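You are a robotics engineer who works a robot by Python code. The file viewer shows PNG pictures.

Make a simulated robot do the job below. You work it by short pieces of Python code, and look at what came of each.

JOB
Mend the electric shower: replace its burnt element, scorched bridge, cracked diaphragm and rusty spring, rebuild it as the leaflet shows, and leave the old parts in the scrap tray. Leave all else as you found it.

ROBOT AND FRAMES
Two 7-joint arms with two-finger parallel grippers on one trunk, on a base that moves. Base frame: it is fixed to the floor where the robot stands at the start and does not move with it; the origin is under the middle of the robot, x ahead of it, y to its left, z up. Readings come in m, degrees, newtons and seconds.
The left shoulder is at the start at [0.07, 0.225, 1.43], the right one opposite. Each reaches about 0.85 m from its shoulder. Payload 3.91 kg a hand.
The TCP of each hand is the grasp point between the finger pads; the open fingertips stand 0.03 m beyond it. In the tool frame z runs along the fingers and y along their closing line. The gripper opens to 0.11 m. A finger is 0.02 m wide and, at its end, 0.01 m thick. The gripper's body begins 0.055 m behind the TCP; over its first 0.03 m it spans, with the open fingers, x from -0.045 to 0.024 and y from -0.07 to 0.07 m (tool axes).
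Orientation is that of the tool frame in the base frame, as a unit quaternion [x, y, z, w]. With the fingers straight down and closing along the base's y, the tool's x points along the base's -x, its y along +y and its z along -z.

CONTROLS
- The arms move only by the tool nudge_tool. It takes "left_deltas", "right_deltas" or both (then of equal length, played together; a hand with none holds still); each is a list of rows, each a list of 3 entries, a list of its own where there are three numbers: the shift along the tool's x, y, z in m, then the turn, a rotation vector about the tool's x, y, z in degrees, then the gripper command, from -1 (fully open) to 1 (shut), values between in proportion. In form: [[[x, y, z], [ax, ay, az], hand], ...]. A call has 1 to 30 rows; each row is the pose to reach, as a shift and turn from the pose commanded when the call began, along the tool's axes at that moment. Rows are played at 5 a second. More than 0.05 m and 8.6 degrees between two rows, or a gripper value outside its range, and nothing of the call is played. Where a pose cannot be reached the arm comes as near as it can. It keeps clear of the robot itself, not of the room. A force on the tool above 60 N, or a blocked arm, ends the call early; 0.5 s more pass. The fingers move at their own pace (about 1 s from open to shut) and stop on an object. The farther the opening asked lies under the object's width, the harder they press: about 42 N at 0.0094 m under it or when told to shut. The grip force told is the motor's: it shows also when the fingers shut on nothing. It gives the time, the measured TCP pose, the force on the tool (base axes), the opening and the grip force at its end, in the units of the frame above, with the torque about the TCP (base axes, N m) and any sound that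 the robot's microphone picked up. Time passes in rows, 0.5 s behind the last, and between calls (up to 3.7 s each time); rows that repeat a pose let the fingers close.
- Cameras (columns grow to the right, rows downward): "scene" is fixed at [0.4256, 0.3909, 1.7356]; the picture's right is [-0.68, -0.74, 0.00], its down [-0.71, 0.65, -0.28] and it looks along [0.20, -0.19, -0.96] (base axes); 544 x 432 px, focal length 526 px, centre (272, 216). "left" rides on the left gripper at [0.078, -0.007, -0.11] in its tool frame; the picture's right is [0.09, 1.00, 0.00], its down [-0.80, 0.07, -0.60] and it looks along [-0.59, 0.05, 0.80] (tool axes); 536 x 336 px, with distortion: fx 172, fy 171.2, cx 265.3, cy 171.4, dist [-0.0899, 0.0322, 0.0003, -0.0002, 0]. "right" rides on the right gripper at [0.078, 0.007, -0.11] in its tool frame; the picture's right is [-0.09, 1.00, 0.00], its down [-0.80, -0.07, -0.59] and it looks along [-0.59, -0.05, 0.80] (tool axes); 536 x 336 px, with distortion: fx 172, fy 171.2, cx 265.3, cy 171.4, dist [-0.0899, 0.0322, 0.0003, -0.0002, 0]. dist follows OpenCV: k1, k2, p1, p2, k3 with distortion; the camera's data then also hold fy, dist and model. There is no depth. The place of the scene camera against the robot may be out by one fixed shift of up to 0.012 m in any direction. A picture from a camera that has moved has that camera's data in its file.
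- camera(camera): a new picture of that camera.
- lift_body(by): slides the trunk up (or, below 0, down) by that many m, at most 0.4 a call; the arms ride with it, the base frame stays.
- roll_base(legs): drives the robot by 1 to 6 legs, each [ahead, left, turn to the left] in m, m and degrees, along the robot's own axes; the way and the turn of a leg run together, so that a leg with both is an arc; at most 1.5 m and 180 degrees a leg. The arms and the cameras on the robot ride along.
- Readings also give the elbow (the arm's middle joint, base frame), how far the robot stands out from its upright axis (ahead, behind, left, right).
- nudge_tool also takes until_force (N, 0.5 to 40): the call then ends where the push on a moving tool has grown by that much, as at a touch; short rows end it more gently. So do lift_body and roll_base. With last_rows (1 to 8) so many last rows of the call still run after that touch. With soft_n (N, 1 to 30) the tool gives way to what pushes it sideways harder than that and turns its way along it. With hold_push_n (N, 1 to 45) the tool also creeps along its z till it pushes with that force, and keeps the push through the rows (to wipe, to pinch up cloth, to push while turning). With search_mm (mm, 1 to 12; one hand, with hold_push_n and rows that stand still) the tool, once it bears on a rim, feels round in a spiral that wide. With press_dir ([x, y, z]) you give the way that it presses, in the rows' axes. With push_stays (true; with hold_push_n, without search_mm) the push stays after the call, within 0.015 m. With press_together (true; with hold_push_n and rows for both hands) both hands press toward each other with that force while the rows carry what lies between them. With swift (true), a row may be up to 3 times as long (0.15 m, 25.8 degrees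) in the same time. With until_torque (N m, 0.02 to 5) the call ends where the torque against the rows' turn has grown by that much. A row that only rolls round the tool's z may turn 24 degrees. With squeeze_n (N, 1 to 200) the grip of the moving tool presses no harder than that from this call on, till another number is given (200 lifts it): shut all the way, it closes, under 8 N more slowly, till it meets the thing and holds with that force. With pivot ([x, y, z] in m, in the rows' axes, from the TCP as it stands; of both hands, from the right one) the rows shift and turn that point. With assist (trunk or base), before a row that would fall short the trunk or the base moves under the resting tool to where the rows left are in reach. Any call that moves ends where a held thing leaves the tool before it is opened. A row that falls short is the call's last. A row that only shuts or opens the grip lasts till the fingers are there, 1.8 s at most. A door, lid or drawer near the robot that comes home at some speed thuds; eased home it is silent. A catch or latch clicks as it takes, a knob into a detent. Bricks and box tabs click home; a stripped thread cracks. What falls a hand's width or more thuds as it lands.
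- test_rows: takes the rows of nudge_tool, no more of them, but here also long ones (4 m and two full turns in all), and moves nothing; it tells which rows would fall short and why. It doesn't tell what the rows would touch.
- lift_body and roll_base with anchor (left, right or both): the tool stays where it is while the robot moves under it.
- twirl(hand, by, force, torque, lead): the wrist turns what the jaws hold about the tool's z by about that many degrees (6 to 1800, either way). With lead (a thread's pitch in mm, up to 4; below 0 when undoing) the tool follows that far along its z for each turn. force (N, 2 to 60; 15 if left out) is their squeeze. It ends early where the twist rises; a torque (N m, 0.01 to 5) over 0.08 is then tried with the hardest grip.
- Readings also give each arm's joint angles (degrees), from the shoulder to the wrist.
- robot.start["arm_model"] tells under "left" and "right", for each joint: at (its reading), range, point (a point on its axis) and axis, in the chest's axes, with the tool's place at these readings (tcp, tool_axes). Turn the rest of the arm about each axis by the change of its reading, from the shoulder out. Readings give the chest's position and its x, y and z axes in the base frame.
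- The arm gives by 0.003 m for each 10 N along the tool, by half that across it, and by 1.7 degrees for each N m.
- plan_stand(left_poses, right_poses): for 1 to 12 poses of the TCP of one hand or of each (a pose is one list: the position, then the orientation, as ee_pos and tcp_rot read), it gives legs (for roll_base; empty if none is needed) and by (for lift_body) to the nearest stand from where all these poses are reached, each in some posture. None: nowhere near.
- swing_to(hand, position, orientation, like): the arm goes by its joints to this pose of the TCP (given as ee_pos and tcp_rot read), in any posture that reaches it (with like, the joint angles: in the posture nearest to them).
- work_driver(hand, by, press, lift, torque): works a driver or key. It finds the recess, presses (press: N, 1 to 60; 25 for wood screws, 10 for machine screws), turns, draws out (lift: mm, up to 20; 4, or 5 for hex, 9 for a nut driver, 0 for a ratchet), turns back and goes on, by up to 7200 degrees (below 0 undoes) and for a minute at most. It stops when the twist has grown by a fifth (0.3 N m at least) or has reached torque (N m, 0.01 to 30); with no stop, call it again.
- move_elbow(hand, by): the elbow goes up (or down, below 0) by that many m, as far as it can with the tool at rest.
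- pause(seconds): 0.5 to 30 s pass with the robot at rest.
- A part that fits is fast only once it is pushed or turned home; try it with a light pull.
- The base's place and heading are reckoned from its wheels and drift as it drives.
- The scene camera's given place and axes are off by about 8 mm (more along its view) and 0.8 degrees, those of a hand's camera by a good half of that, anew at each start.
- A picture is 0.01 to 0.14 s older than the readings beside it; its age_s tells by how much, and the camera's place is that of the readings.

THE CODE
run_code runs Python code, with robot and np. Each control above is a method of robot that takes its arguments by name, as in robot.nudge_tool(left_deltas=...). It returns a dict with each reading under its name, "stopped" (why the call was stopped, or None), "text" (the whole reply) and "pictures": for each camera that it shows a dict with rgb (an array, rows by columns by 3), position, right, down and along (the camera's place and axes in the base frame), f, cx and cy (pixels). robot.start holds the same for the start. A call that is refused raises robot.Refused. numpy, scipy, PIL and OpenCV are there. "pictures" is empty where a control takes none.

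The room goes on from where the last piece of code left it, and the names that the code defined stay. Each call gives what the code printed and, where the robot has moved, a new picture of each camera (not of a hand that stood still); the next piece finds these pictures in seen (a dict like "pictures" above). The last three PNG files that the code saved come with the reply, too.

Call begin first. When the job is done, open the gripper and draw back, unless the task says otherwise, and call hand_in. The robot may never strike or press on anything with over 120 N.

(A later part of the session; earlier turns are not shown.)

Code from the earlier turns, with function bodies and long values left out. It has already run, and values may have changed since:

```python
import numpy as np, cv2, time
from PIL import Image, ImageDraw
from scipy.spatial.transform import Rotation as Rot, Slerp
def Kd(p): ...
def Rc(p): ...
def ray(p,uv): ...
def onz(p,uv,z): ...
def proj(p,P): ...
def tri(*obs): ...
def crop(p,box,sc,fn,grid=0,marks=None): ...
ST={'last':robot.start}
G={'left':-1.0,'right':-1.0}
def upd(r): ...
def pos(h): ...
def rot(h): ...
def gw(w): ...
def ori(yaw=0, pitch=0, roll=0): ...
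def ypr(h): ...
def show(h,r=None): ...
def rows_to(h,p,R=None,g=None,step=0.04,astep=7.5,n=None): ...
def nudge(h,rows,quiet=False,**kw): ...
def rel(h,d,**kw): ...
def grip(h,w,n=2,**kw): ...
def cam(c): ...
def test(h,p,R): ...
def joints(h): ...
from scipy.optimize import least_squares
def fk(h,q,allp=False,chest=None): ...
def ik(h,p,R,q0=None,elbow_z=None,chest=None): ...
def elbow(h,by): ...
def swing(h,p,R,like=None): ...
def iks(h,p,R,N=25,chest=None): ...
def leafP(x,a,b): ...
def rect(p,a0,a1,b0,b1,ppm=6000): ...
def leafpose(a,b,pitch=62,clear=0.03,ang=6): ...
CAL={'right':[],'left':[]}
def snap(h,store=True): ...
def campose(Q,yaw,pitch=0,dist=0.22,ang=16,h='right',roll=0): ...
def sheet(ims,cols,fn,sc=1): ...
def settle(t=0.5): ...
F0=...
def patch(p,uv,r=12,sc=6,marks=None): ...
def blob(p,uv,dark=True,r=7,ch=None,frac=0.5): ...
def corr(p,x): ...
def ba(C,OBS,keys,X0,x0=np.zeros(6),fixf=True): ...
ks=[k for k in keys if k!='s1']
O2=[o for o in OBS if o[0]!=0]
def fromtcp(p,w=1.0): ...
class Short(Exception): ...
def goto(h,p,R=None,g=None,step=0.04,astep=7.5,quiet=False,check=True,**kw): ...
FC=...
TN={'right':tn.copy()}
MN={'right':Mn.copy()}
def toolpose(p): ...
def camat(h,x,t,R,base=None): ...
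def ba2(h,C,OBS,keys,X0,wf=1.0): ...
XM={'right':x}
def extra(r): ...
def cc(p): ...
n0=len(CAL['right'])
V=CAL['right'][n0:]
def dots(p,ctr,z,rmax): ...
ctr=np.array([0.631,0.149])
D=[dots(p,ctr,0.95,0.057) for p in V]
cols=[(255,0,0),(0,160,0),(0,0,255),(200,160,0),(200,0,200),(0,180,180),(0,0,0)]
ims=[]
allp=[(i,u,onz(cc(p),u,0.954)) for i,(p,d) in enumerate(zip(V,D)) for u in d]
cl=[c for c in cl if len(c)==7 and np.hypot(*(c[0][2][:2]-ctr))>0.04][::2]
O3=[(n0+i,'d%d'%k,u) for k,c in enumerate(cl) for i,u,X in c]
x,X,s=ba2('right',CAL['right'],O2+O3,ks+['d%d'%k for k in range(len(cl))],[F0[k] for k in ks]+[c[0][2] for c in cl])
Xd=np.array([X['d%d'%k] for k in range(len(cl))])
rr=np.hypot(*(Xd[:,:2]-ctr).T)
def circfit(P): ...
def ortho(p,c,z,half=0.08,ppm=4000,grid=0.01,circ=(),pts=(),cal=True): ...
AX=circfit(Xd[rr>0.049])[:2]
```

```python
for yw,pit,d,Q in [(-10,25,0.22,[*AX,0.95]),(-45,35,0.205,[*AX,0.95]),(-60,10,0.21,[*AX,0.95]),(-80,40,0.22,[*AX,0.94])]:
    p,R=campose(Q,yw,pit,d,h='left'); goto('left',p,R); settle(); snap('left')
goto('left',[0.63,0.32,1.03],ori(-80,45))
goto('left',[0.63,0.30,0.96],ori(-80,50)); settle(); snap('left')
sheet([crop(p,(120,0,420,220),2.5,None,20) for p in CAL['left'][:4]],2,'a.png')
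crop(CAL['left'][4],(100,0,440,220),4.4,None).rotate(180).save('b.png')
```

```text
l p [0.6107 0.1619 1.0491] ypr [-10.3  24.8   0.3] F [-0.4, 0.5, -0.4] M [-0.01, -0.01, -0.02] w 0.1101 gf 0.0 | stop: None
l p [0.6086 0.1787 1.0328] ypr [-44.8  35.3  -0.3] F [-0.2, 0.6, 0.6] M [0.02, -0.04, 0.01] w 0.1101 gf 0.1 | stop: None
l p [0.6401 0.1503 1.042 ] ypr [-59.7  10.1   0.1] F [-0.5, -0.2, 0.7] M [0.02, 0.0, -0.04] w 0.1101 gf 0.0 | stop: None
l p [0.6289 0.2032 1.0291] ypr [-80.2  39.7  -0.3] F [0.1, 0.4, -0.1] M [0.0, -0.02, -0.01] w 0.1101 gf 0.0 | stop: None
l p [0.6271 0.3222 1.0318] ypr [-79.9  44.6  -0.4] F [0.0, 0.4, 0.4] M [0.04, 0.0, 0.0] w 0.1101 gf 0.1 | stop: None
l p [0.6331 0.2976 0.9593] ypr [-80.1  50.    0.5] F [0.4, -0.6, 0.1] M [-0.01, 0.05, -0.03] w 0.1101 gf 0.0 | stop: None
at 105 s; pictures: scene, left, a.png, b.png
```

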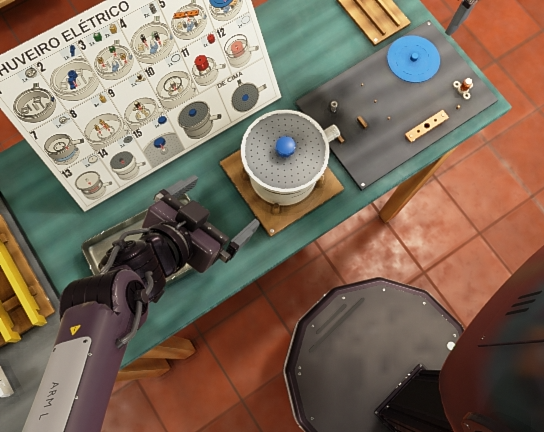

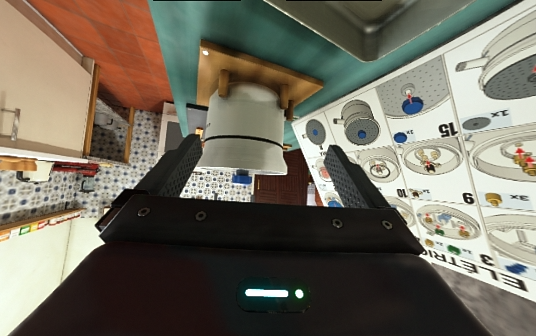

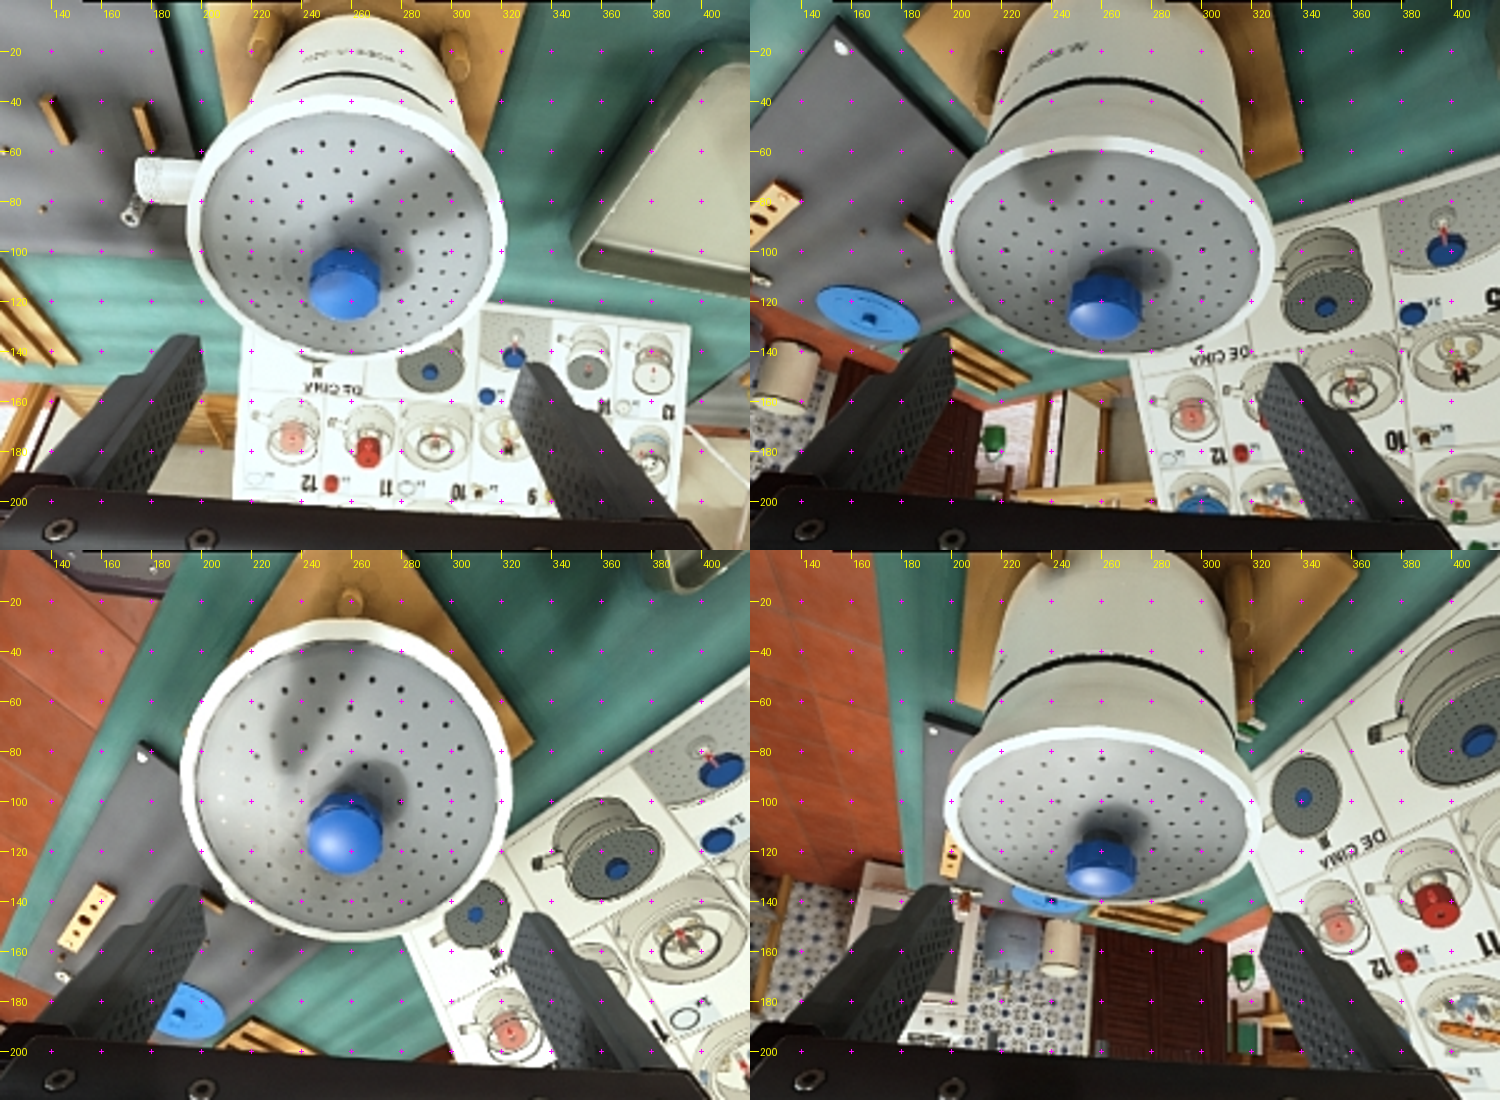

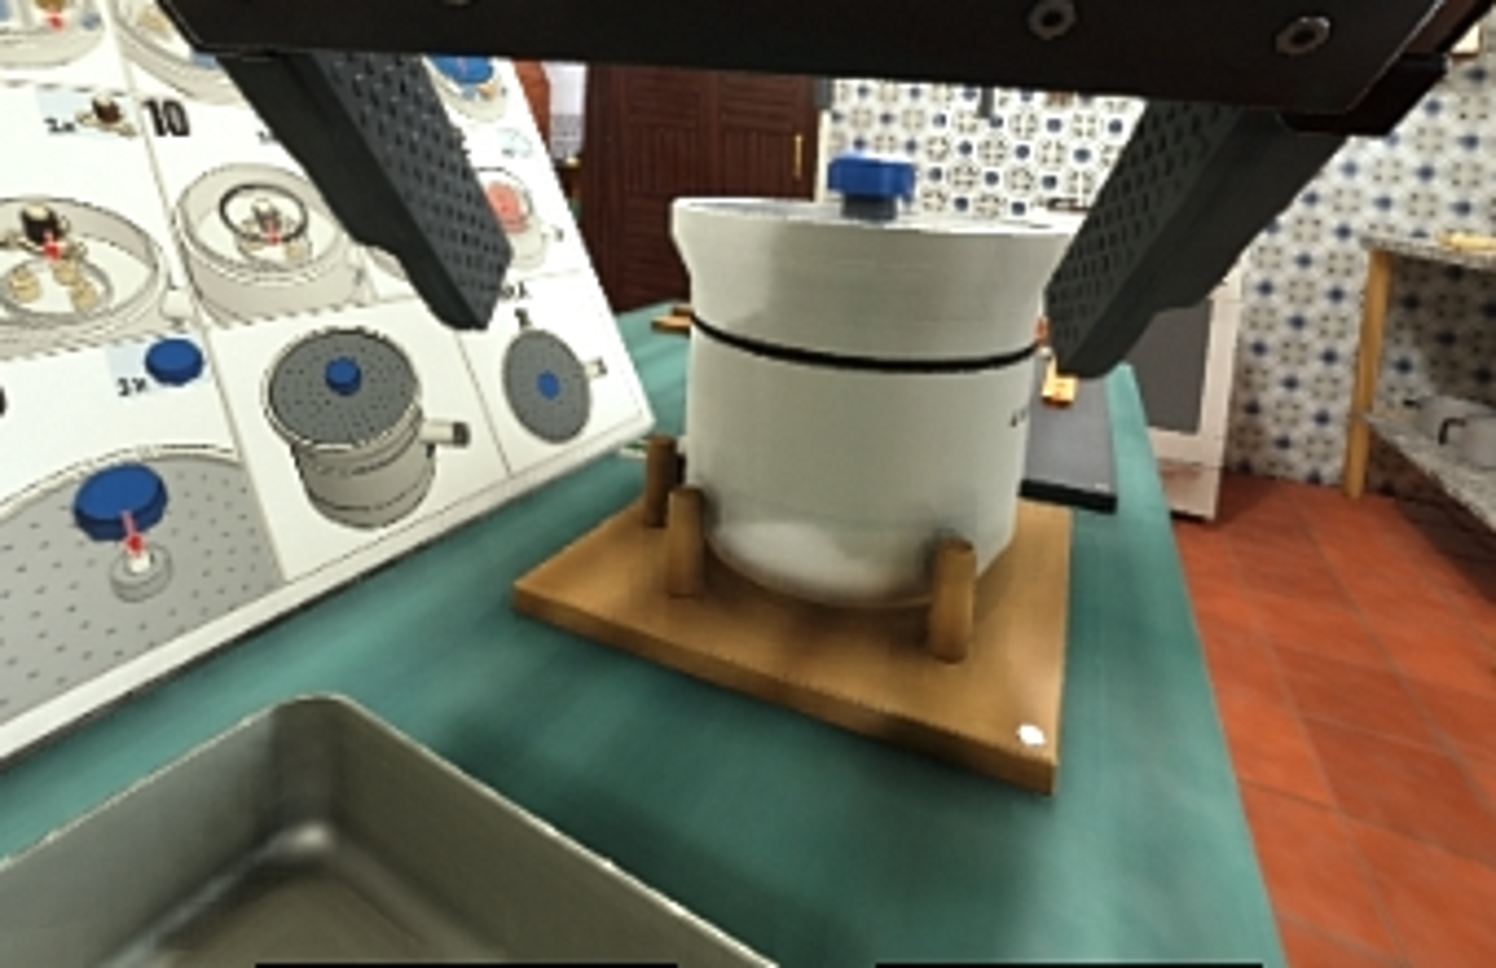

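```python
CL=CAL['left']
MN['left']=Rot.from_matrix(np.array([p['tR'].as_matrix().T@Rc(p) for p in CL])).mean().as_matrix()
TN['left']=np.array([0.0777,-0.0071,-0.1104]); print(np.mean([p['tR'].as_matrix().T@(p['position']-p['tp']) for p in CL],0))
FC['left']=[((0.01,-0.05505,0.03),(199.3,133.7)),((0.01,0.05505,0.03),(328,144.8)),((-0.01,-0.05505,0.03),(201.8,153)),((-0.01,0.05505,0.03),(323,162.5))]
def ff(x):
    c=camat('left',x,np.zeros(3),np.eye(3)); return np.concatenate([(proj(c,[a for a,b in FC['left']])-np.array([b for a,b in FC['left']])).ravel(),x[3:]/0.008])
XM['left']=least_squares(ff,np.zeros(6),x_scale=0.001).x; print(XM['left'])
DOT=np.array([np.mean([onz(cc(V[i]),u,0.954) for i,u,X in c],0) for c in cl])
sheet([crop(p,(180,20,340,160),4.5,None,0,proj(cc(p),DOT)) for p in CL[:4]],2,'a.png')
crop(CL[0],(180,120,350,180),8,'b.png',10,[b for a,b in FC['left']])
```

```text
[ 0.0785 -0.0073 -0.1095]
[-0.0048  0.0019  0.0084 -0.0005  0.     -0.0022]
at 105 s; pictures: a.png, b.png
```

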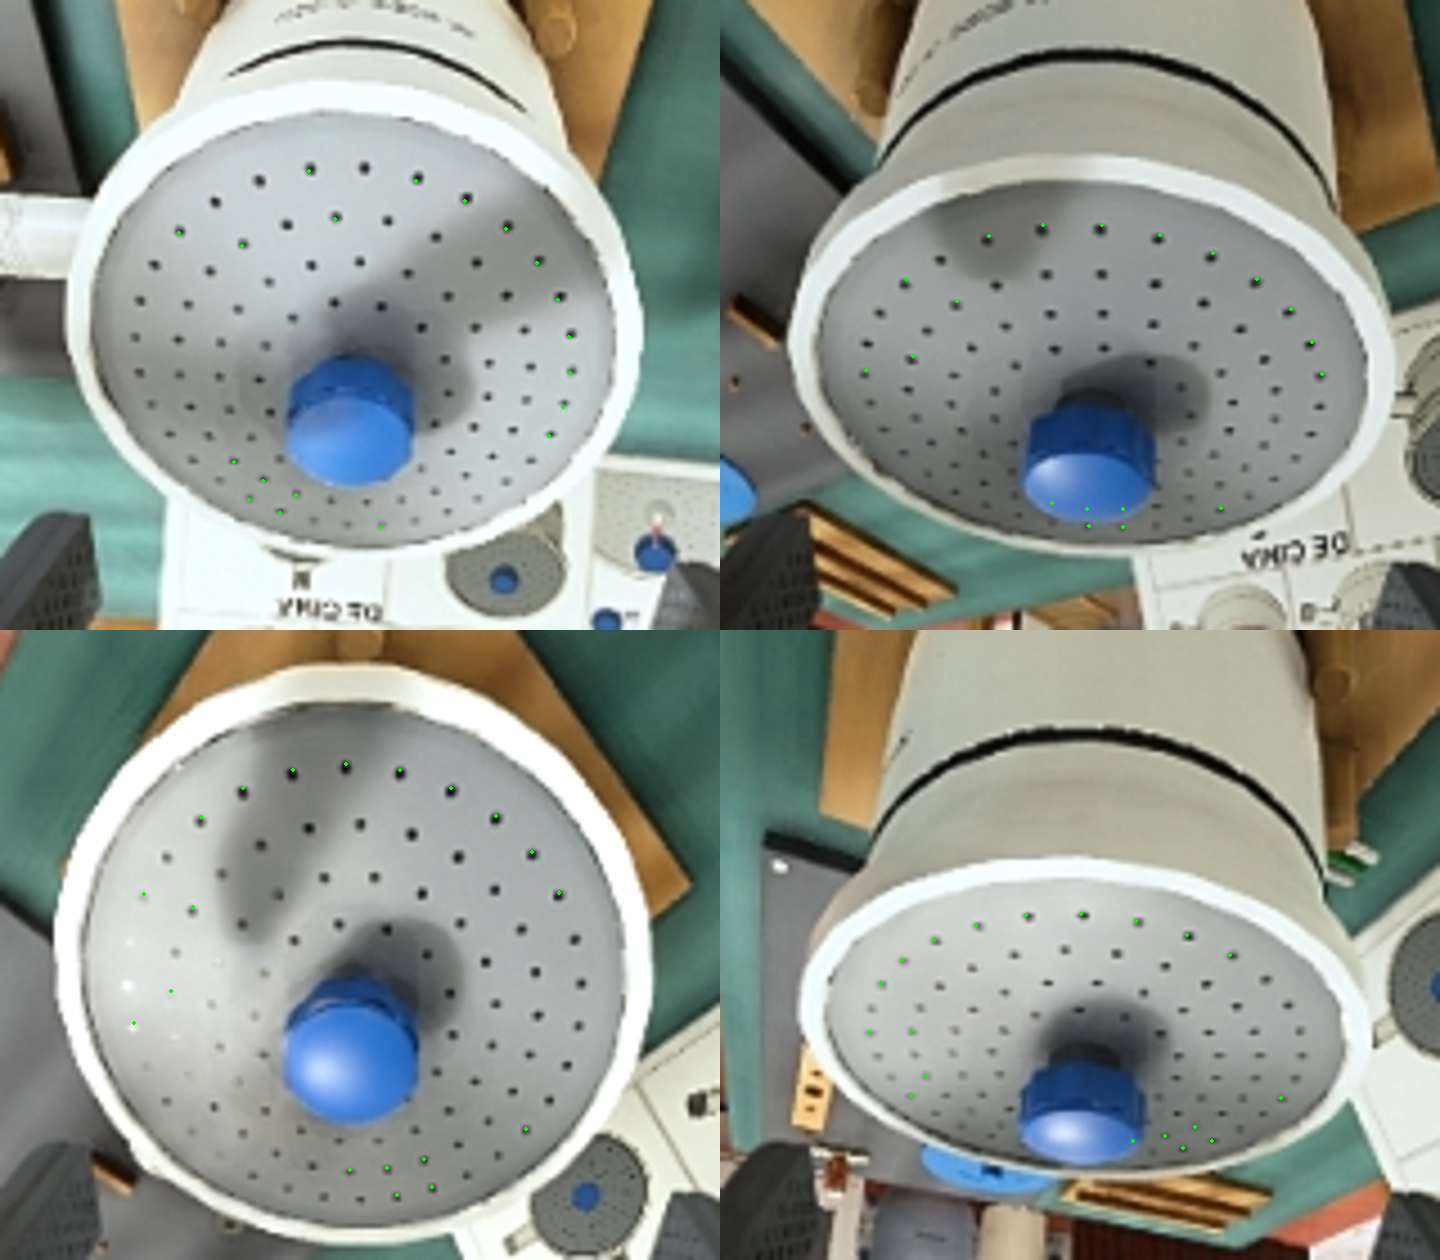

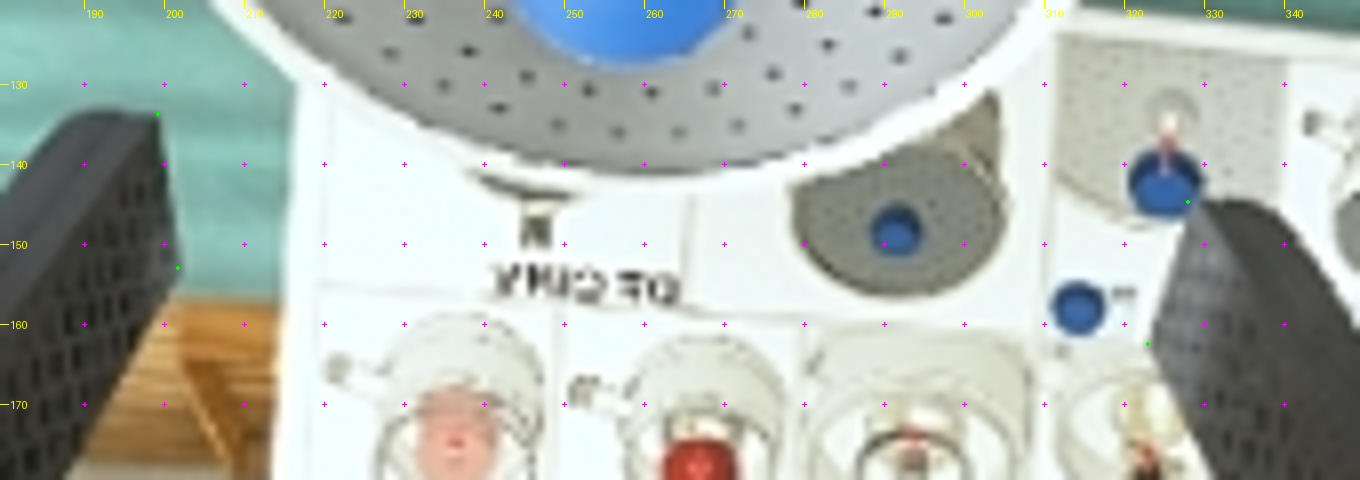

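```python
OL=[]
for i,p in enumerate(CL[:4]):
    d=dots(p,AX,0.954,0.057); uv=proj(cc(p),DOT)
    for k,u in enumerate(uv):
        e=np.linalg.norm(d-u,axis=1)
        if e.min()<1.5: OL.append((i,k,d[e.argmin()]))
TPL=[toolpose(p) for p in CL]
def fl(z):
    x=z[:6];N=z[6:].reshape(-1,6);e=[]
    for i in range(4):
        t,R=TPL[i]; c=camat('left',x,t+N[i,:3],R@Rot.from_rotvec(N[i,3:]).as_matrix())
        e.append((proj(c,DOT[[k for j,k,u in OL if j==i]])-np.array([u for j,k,u in OL if j==i])).ravel()/0.25)
    return np.concatenate(e+[ff(x)[:8]/0.5,x[3:]/0.008,N[:,:3].ravel()/0.0005,N[:,3:].ravel()/0.002])
s=least_squares(fl,np.concatenate([XM['left'],np.zeros(24)]),x_scale=0.001); XM['left']=s.x[:6]; print(s.x[:3],np.degrees(s.x[3:6]),np.sqrt(np.mean(s.fun**2)))
def side(p,c,z0,z1,half=0.09,ppm=6000,grid=0.01,nrm=None):
    # vertical plane through c facing the camera
    q=cc(p); v=np.array(c[:2])-q['position'][:2] if nrm is None else np.array(nrm,float); v/=np.linalg.norm(v); u=np.array([v[1],-v[0],0])
    a=np.linspace(-half,half,int(2*half*ppm)); z=np.linspace(z1,z0,int((z1-z0)*ppm)); A,Z=np.meshgrid(a,z)
    P=np.array([c[0],c[1],0])+A.reshape(-1,1)*u+Z.reshape(-1,1)*np.array([0,0,1.])
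    uv=proj(q,P).astype(np.float32).reshape(*A.shape,2)
    im=Image.fromarray(cv2.remap(p['rgb'],uv[...,0],uv[...,1],cv2.INTER_CUBIC)); d=ImageDraw.Draw(im)
    for zz in np.arange(np.ceil(z0/grid),np.floor(z1/grid)+1)*grid:
        V_=(z1-zz)/(z1-z0)*(len(z)-1); d.text((1,V_-5),'%d'%round(zz*1000),fill=(255,0,255))
        for aa in np.arange(np.ceil(-half/grid),np.floor(half/grid)+1)*grid:
            U=(aa+half)/(2*half)*(len(a)-1); d.line([U-2,V_,U+2,V_],fill=(255,0,255)); d.line([U,V_-2,U,V_+2],fill=(255,0,255))
    for aa in np.arange(np.ceil(-half/grid),np.floor(half/grid)+1)*grid: d.text(((aa+half)/(2*half)*(len(a)-1)-6,1),'%d'%round(aa*1000),fill=(255,0,255))
    return im
side(CL[4],AX,0.81,0.99).save('a.png'); print(cc(CL[4])['position'])
pr=snap('right')
sheet([ortho(pr,(0.7,-0.13),0.83,0.22,2500,0.02)],1,'b.png')
```

```text
[-0.0041  0.0011  0.0088] [-0.267   0.1579  0.0707] 0.46865961979860066
[0.6051 0.4195 0.9683]
at 105 s; pictures: a.png, b.png
```

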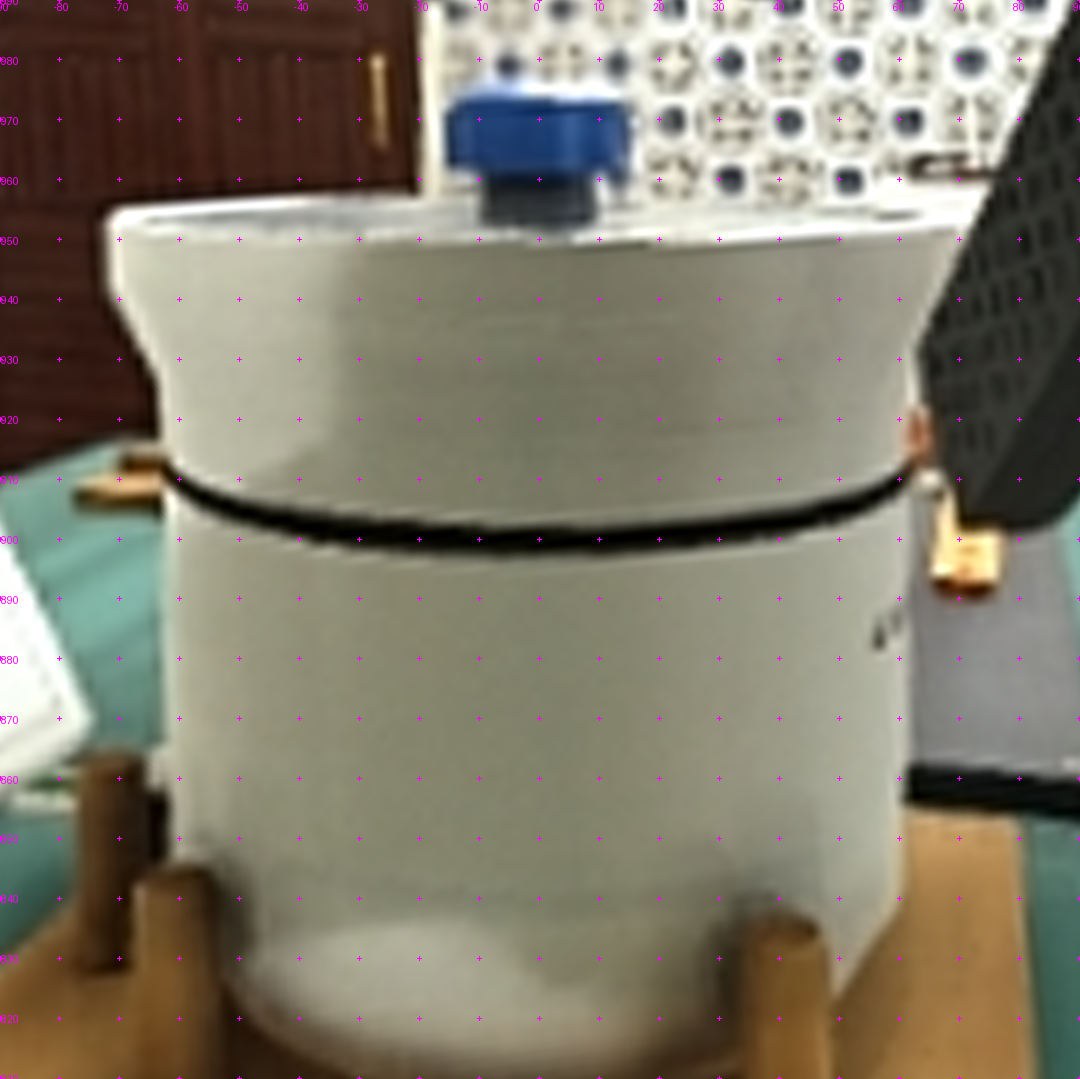

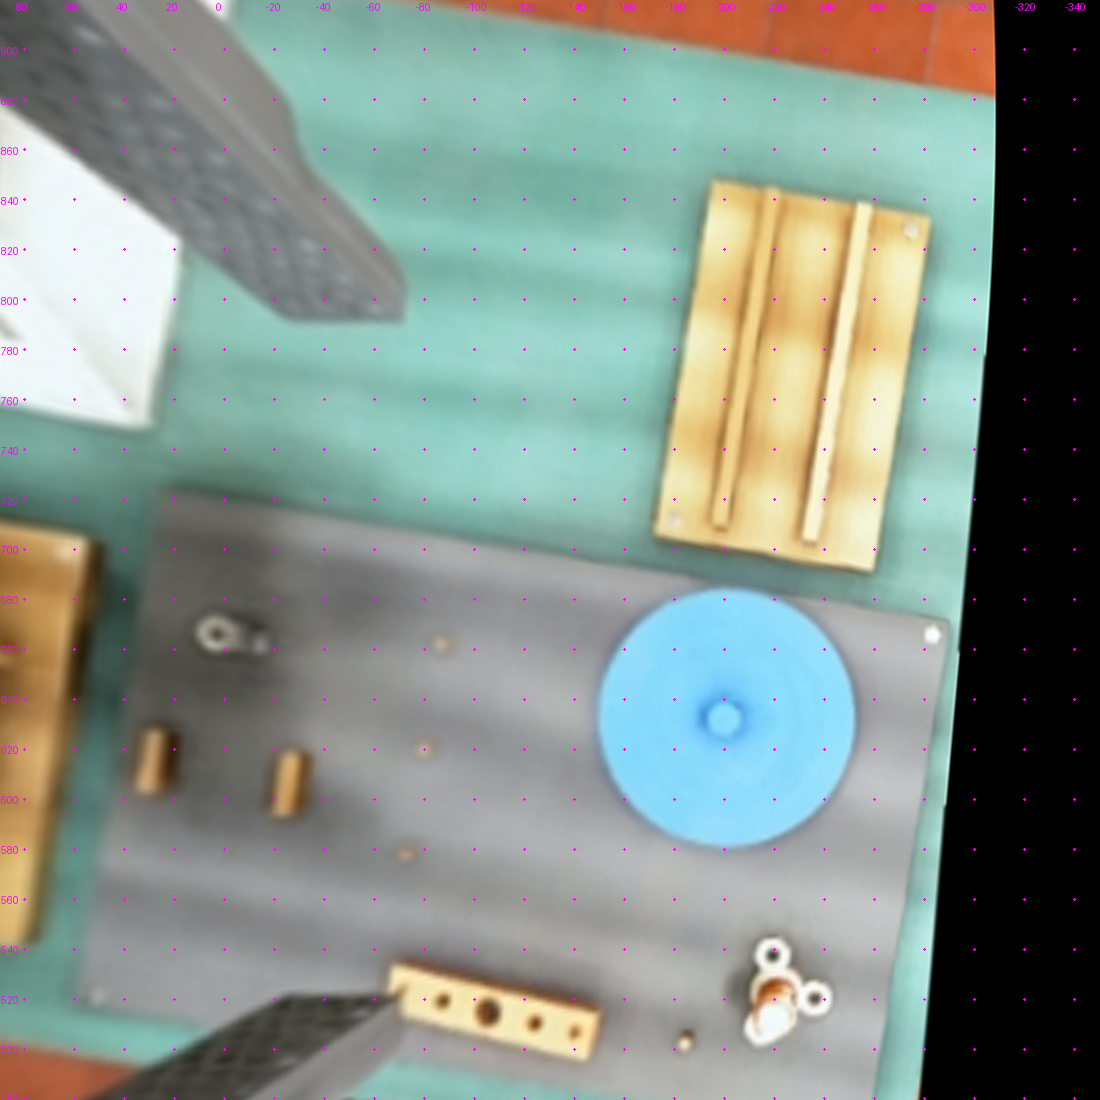

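```python
lib4=r'''
EST={}
def meas(h,r=None):
    r=r or ST['last']; return np.array(r[h+'_ee_pos'],float),Rot.from_quat(r[h+'_tcp_rot'])
def ereset(h):
    p,R=meas(h); EST[h]={'p':p,'R':R,'v':1.0,'vr':1.0,'seen':[tuple(p)]}
def efuse(h,p,R,key):
    e=EST[h]
    if key in e['seen']: return
    e['seen']=e['seen'][-6:]+[key]
    if np.linalg.norm(p-e['p'])>0.0025: e['v']=50
    if np.degrees((R*e['R'].inv()).magnitude())>1.0: e['vr']=50
    K=e['v']/(e['v']+1); e['p']=e['p']+K*(p-e['p']); e['v']*=(1-K)
    K=e['vr']/(e['vr']+1); e['R']=Rot.from_rotvec(K*(R*e['R'].inv()).as_rotvec())*e['R']; e['vr']*=(1-K)
def pos(h): return EST[h]['p'].copy()
def rot(h): return EST[h]['R']
def upd(r,pred=None):
    if 'left_ee_pos' in r:
        ST['last']=r
        for h in ('left','right'):
            e=EST[h]
            if pred and h in pred:
                if pred[h] is None: e['v']=e['vr']=50
                else:
                    d,rv=np.array(pred[h][0]),np.array(pred[h][1])
                    e['p']=e['p']+e['R'].apply(d); e['R']=e['R']*Rot.from_rotvec(rv,degrees=True)
                    L=np.linalg.norm(d)+np.linalg.norm(rv)*0.001; e['v']+=0.02+(L/0.04)**2; e['vr']+=0.02+(L/0.1)**2
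            p,R=meas(h); efuse(h,p,R,tuple(p))
    return r
def nudge(h,rows,quiet=False,**kw):
    r=robot.nudge_tool(**{h+'_deltas':rows},**kw); G[h]=rows[-1][2]
    odd=r['stopped'] or any(k in kw for k in ('hold_push_n','soft_n','pivot','assist')) or 'out of reach' in r['text']
    upd(r,{h:None if odd else rows[-1]})
    extra(r)
    if not quiet: show(h)
    return r
def show(h,r=None):
    r=r or ST['last']
    print(h[0],'p',pos(h),'ypr',ypr(h).round(1),'F',r[h+'_force'],'M',r[h+'_moment'],'w',r[h+'_grip_width'],'gf',r[h+'_gripper_force'])
def snap(h,store=False):
    r=robot.camera(camera=h); p=dict(r['pictures'][h]); p['h']=h
    R2=Rc(p)@MN[h].T; t2=p['position']-R2@TN[h]; efuse(h,t2,Rot.from_matrix(R2),tuple(p['position']))
    p['tp']=pos(h); p['tR']=rot(h); p['fused']=True; p['w']=ST['last'][h+'_grip_width']
    if store: CAL[h].append(p)
    return p
def cc(p):
    t,R=(p['tp'],p['tR'].as_matrix()) if p.get('fused') else toolpose(p)
    return camat(p['h'],XM[p['h']],t,R,p)
def fine(h,p,R,n=2,**kw):
    goto(h,p,R,quiet=True,**kw)
    for i in range(n): goto(h,p,R,quiet=True,check=False)
    show(h)
def force(h,t=1.0):
    r=settle(t); print('   mean F',r[h+'_force'],'M',r[h+'_moment']); return np.array(r[h+'_force'])
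'''
open('lib4.py','w').write(lib4); exec(lib4); ereset('left'); ereset('right')
goto('right',[*AX,1.05],ori(81),g=gw(0.05))
fine('right',[*AX,1.015],ori(81))
pr=snap('right'); pl=snap('left')
side(pl,AX,0.90,1.03).save('a.png'); print(joints('right'))
```

```text
r p [0.6295 0.1512 1.048 ] ypr [80.9 -0.1 -0.2] F [0.0, 0.0, 0.3] M [0.02, 0.0, 0.03] w 0.0501 gf 0.1
r p [0.6319 0.1495 1.0149] ypr [81.   0.1  0. ] F [-0.3, 0.1, 0.5] M [0.01, 0.0, 0.02] w 0.0501 gf 0.0
[82.6, 15.9, -108.5, 86.6, -68.7, -6.0, 79.8]
at 110 s; pictures: scene, right, a.png
```

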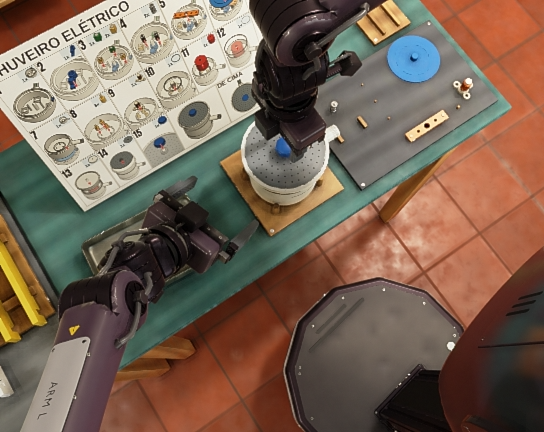

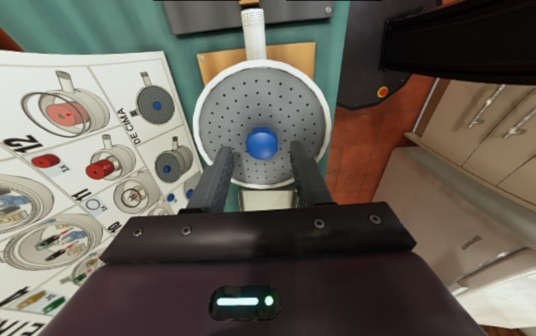

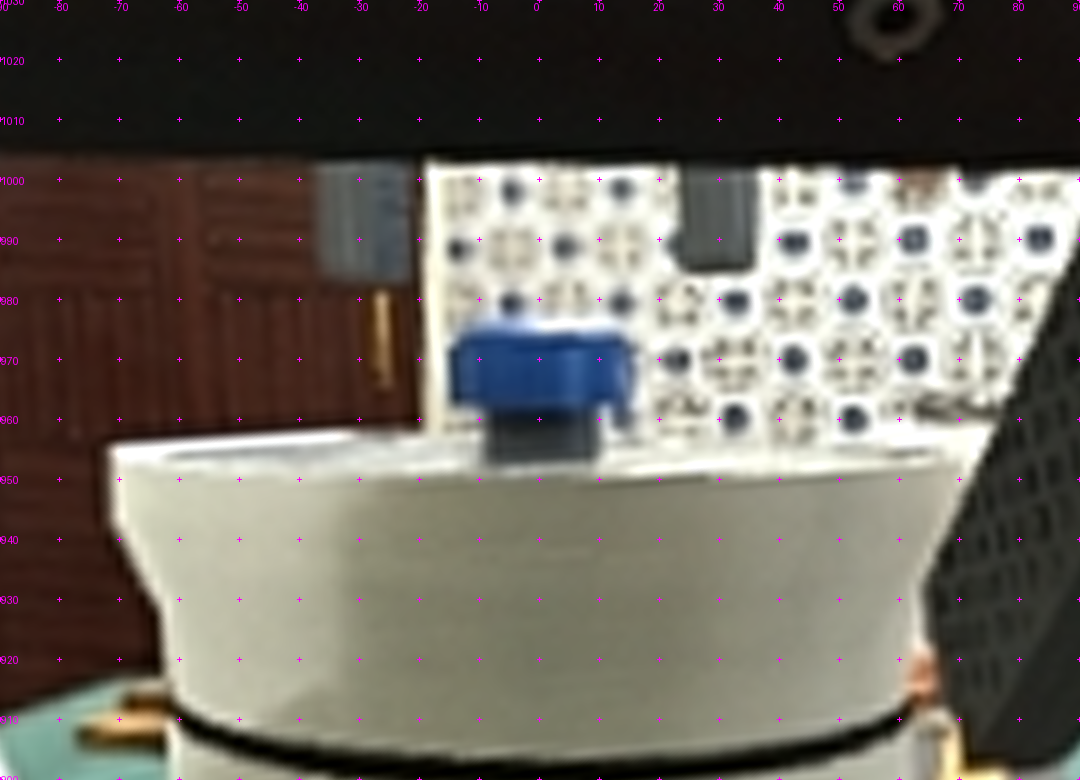

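```python
goto('right',[*AX,0.989],ori(81),step=0.01,until_force=4)
F0_=force('right')
grip('right',0.0,n=3,squeeze_n=30); force('right')
PK=(pos('right'),rot('right'))
r=goto('right',pos('right')+[0,0,0.006],step=0.001,until_force=8); force('right')
pl=snap('left'); side(pl,AX,0.82,1.01).save('a.png')
```

```text
r p [0.6312 0.1493 0.9894] ypr [81.   0.1  0. ] F [0.6, -0.3, -0.8] M [-0.01, 0.0, -0.01] w 0.0501 gf 0.0
   mean F [0.0, -0.3, 0.8] M [0.01, 0.02, 0.02]
r p [0.631  0.1495 0.9895] ypr [81.   0.1  0. ] F [1.2, -0.6, 0.6] M [0.01, -0.01, -0.04] w 0.0296 gf 27.3
   mean F [0.8, -0.6, 0.5] M [0.06, -0.06, -0.05]
r p [0.6313 0.1497 0.9925] ypr [81.1  0.1  0. ] F [0.9, 0.5, -5.5] M [0.08, -0.06, 0.02] w 0.0296 gf 27.3
   mean F [0.7, 0.0, -6.0] M [0.1, -0.07, 0.01]
at 118 s; pictures: scene, right, a.png
```

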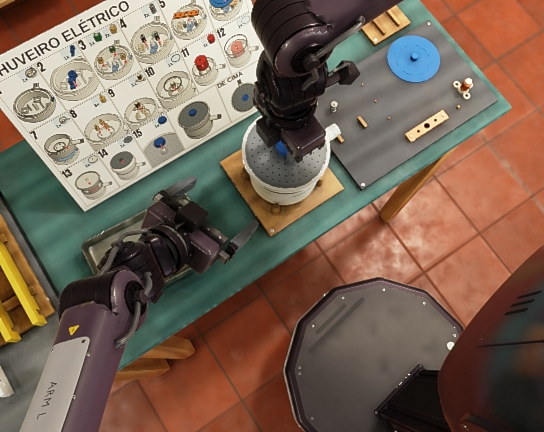

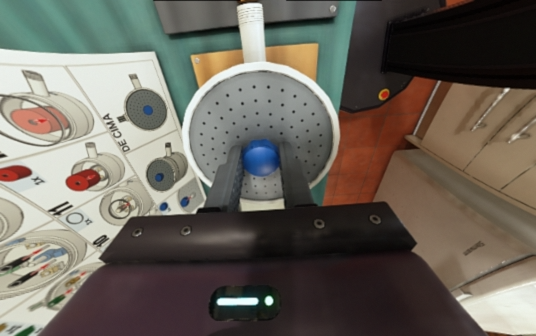

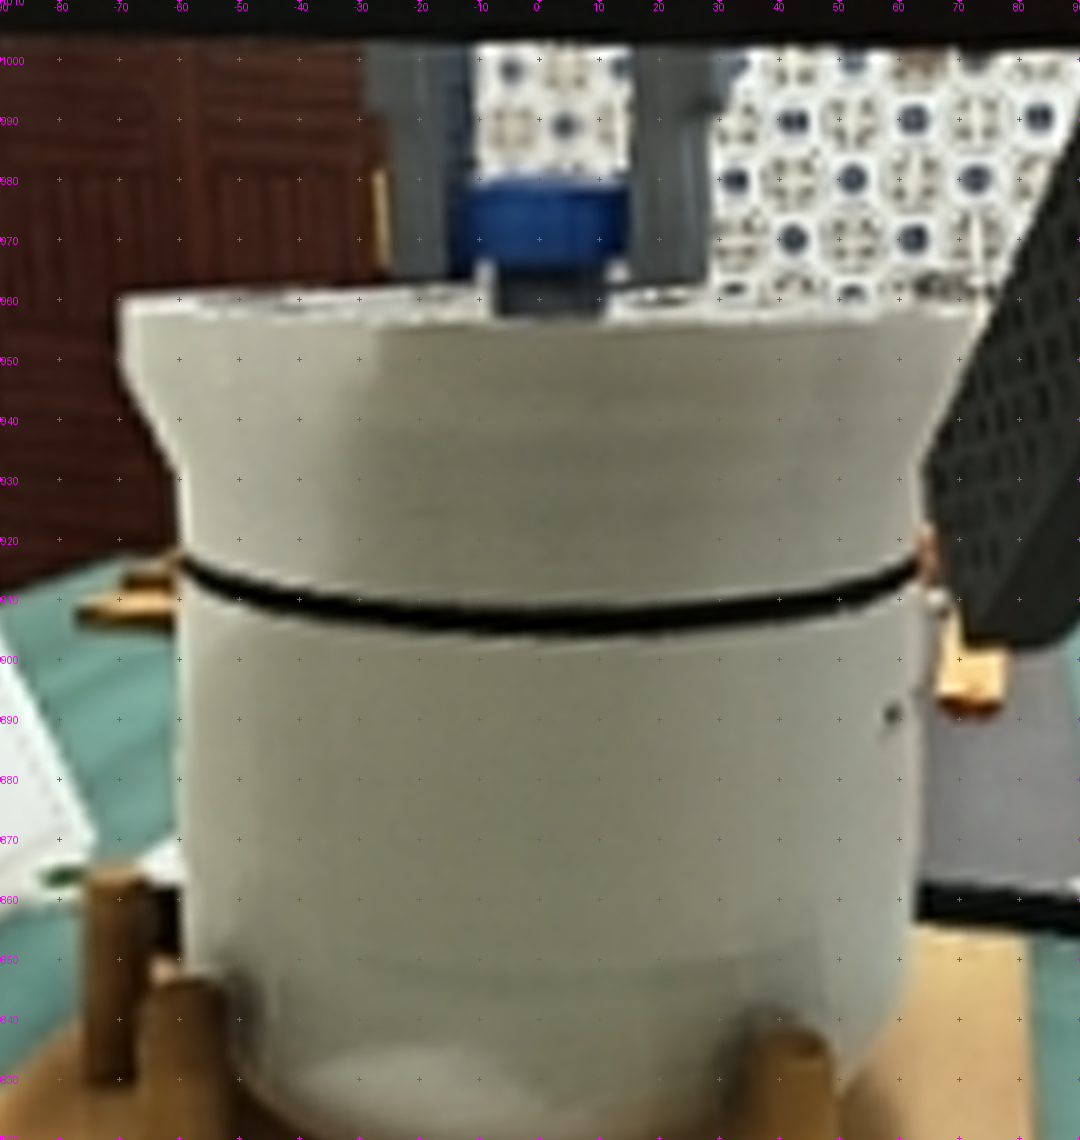

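```python
r=nudge('right',[[[0,0,0.001*i],[0,0,0],1.0] for i in range(1,7)]); ereset('right'); force('right')
r=nudge('right',[[[0,0,0],[0,0,-2.0*i],1.0] for i in range(1,11)],until_torque=0.15); force('right')
pr=snap('right'); pl=snap('left'); side(pl,AX,0.82,1.01).save('a.png')
crop(pr,(160,0,360,210),5,'b.png')
```

```text
r p [0.6313 0.1497 0.9873] ypr [81.1  0.1  0. ] F [1.1, 1.8, 4.3] M [0.02, 0.03, 0.01] w 0.0296 gf 27.4
   mean F [1.0, 0.8, 4.2] M [0.01, 0.06, -0.01]
r p [0.6307 0.1492 0.9885] ypr [101.1   0.2   0.1] F [0.7, 2.4, 2.4] M [0.0, -0.07, -0.07] w 0.0296 gf 27.2
   mean F [0.7, 0.6, 2.1] M [0.03, -0.07, -0.01]
at 125 s; pictures: scene, right, a.png, b.png
```

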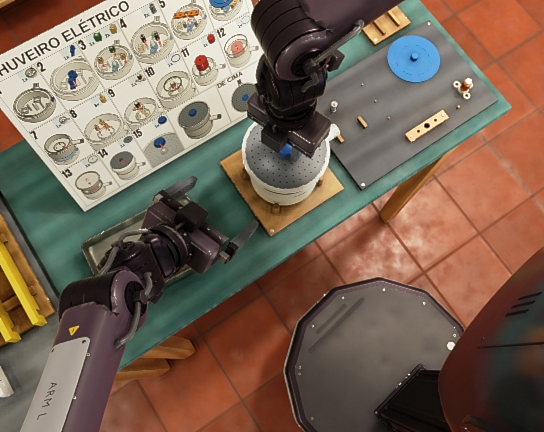

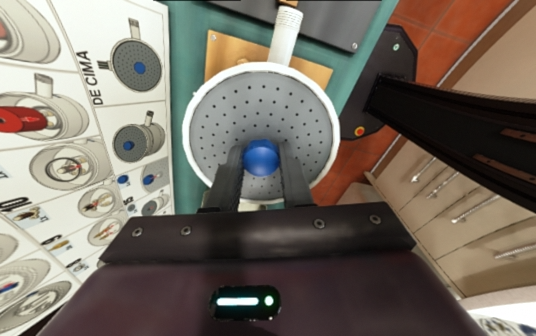

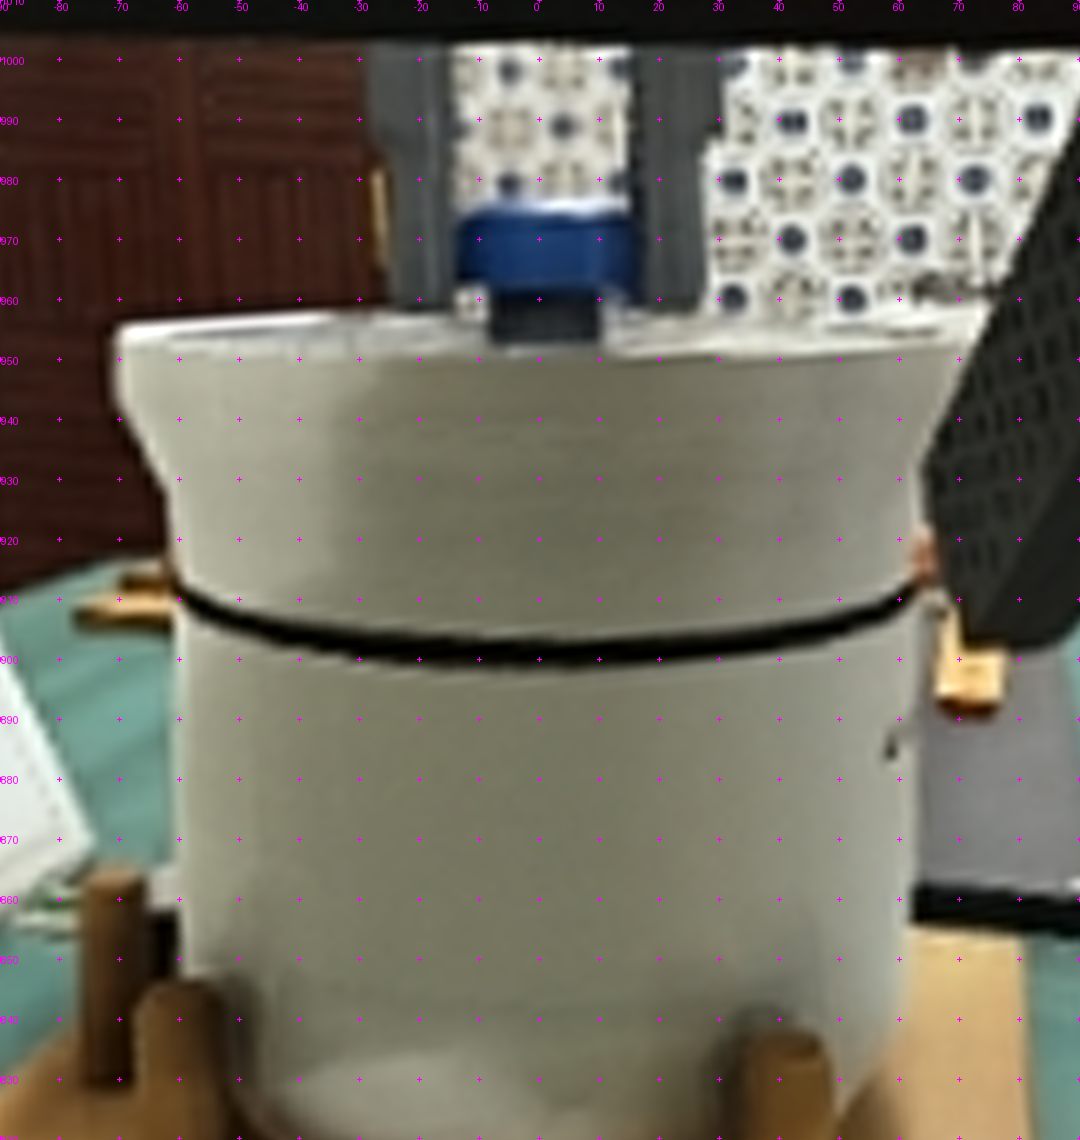

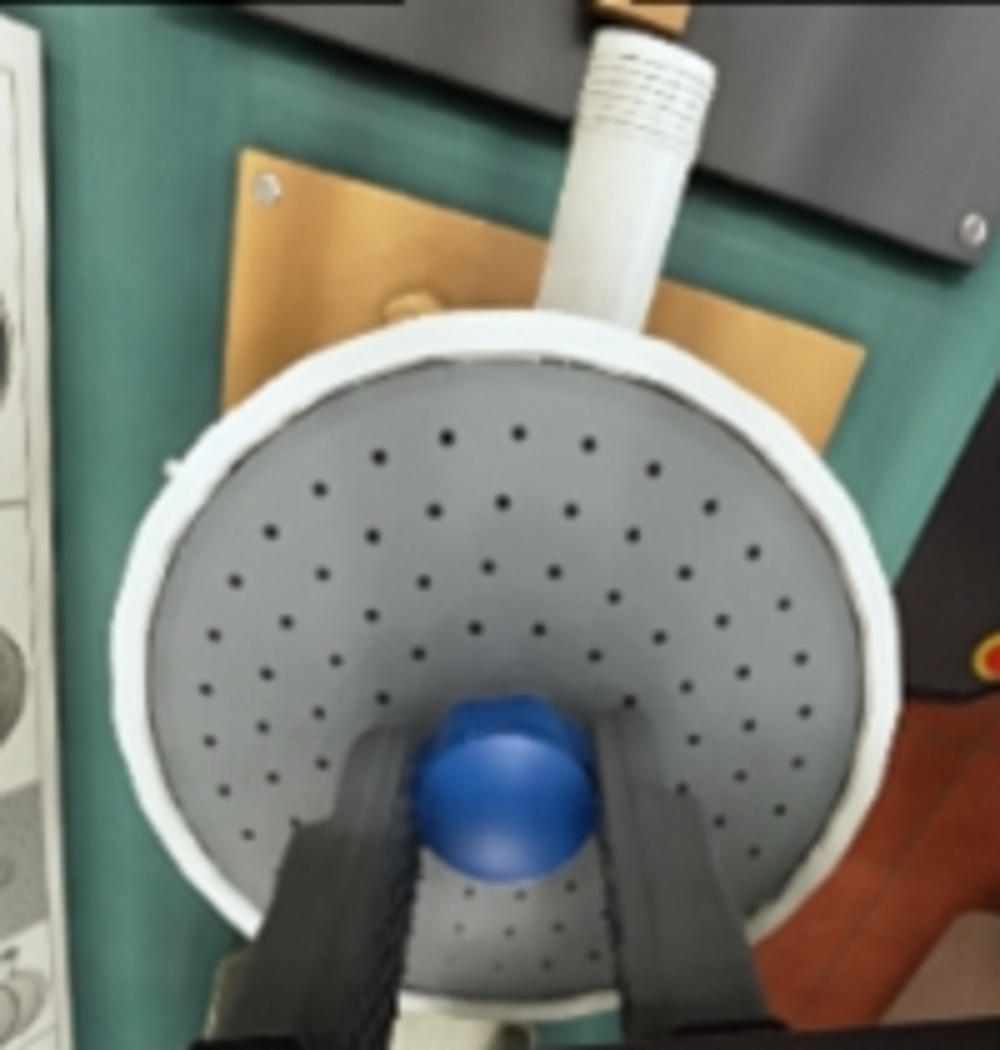

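```python
def plate_fit(p,c0,z=0.954):
    d=dots(p,np.array(c0),z,0.057); X=np.array([onz(cc(p),u,z) for u in d]); r=np.hypot(*(X[:,:2]-c0).T)
    c=circfit(X[r>0.0495]); out=[]
    for (a,b,n) in ((0.0495,0.058,32),(0.039,0.048,26),(0.029,0.038,20),(0.019,0.028,14)):
        m=(r>a)&(r<b); th=np.arctan2(X[m,1]-c[1],X[m,0]-c[0]); w=np.exp(1j*n*th).mean(); out.append((round(np.degrees(np.angle(w))/n,1),round(abs(w),2)))
    return c,out
print(plate_fit(V[2],AX)); print(plate_fit(pr,AX))
for k in range(2):
    r=nudge('right',[[[0,0,0],[0,0,-6.0*i],1.0] for i in range(1,16)],until_torque=0.15); force('right')
    pr=snap('right'); print(plate_fit(pr,AX))
pl=snap('left'); side(pl,AX,0.90,1.01).save('a.png')
```

```text
(array([0.6318, 0.1492, 0.0533]), [(np.float64(1.7), np.float64(1.0)), (np.float64(-2.7), np.float64(1.0)), (np.float64(8.4), np.float64(1.0)), (np.float64(3.2), np.float64(1.0))])
(array([0.6307, 0.1483, 0.0534]), [(np.float64(3.1), np.float64(0.98)), (np.float64(-1.2), np.float64(0.9)), (np.float64(-8.5), np.float64(0.93)), (np.float64(4.0), np.float64(0.88))])
r p [0.6296 0.1482 0.9882] ypr [-168.8    0.    -0. ] F [0.9, 0.2, 6.8] M [-0.13, -0.09, -0.01] w 0.0296 gf 27.0
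   mean F [0.8, 0.6, 6.1] M [-0.16, 0.05, -0.03]
(array([0.6311, 0.1482, 0.0529]), [(np.float64(2.9), np.float64(0.92)), (np.float64(-1.7), np.float64(0.78)), (np.float64(-8.8), np.float64(0.75)), (np.float64(4.7), np.float64(0.94))])
r p [0.6298 0.1482 0.9884] ypr [-78.9   0.    0.1] F [0.7, -1.1, 6.7] M [-0.06, -0.01, -0.02] w 0.0296 gf 27.6
   mean F [0.6, -1.0, 7.6] M [-0.03, 0.01, 0.0]
(array([0.6306, 0.149 , 0.0531]), [(np.float64(2.9), np.float64(0.86)), (np.float64(-1.4), np.float64(0.64)), (np.float64(8.8), np.float64(0.74)), (np.float64(3.0), np.float64(0.52))])
at 134 s; pictures: scene, right, a.png
```

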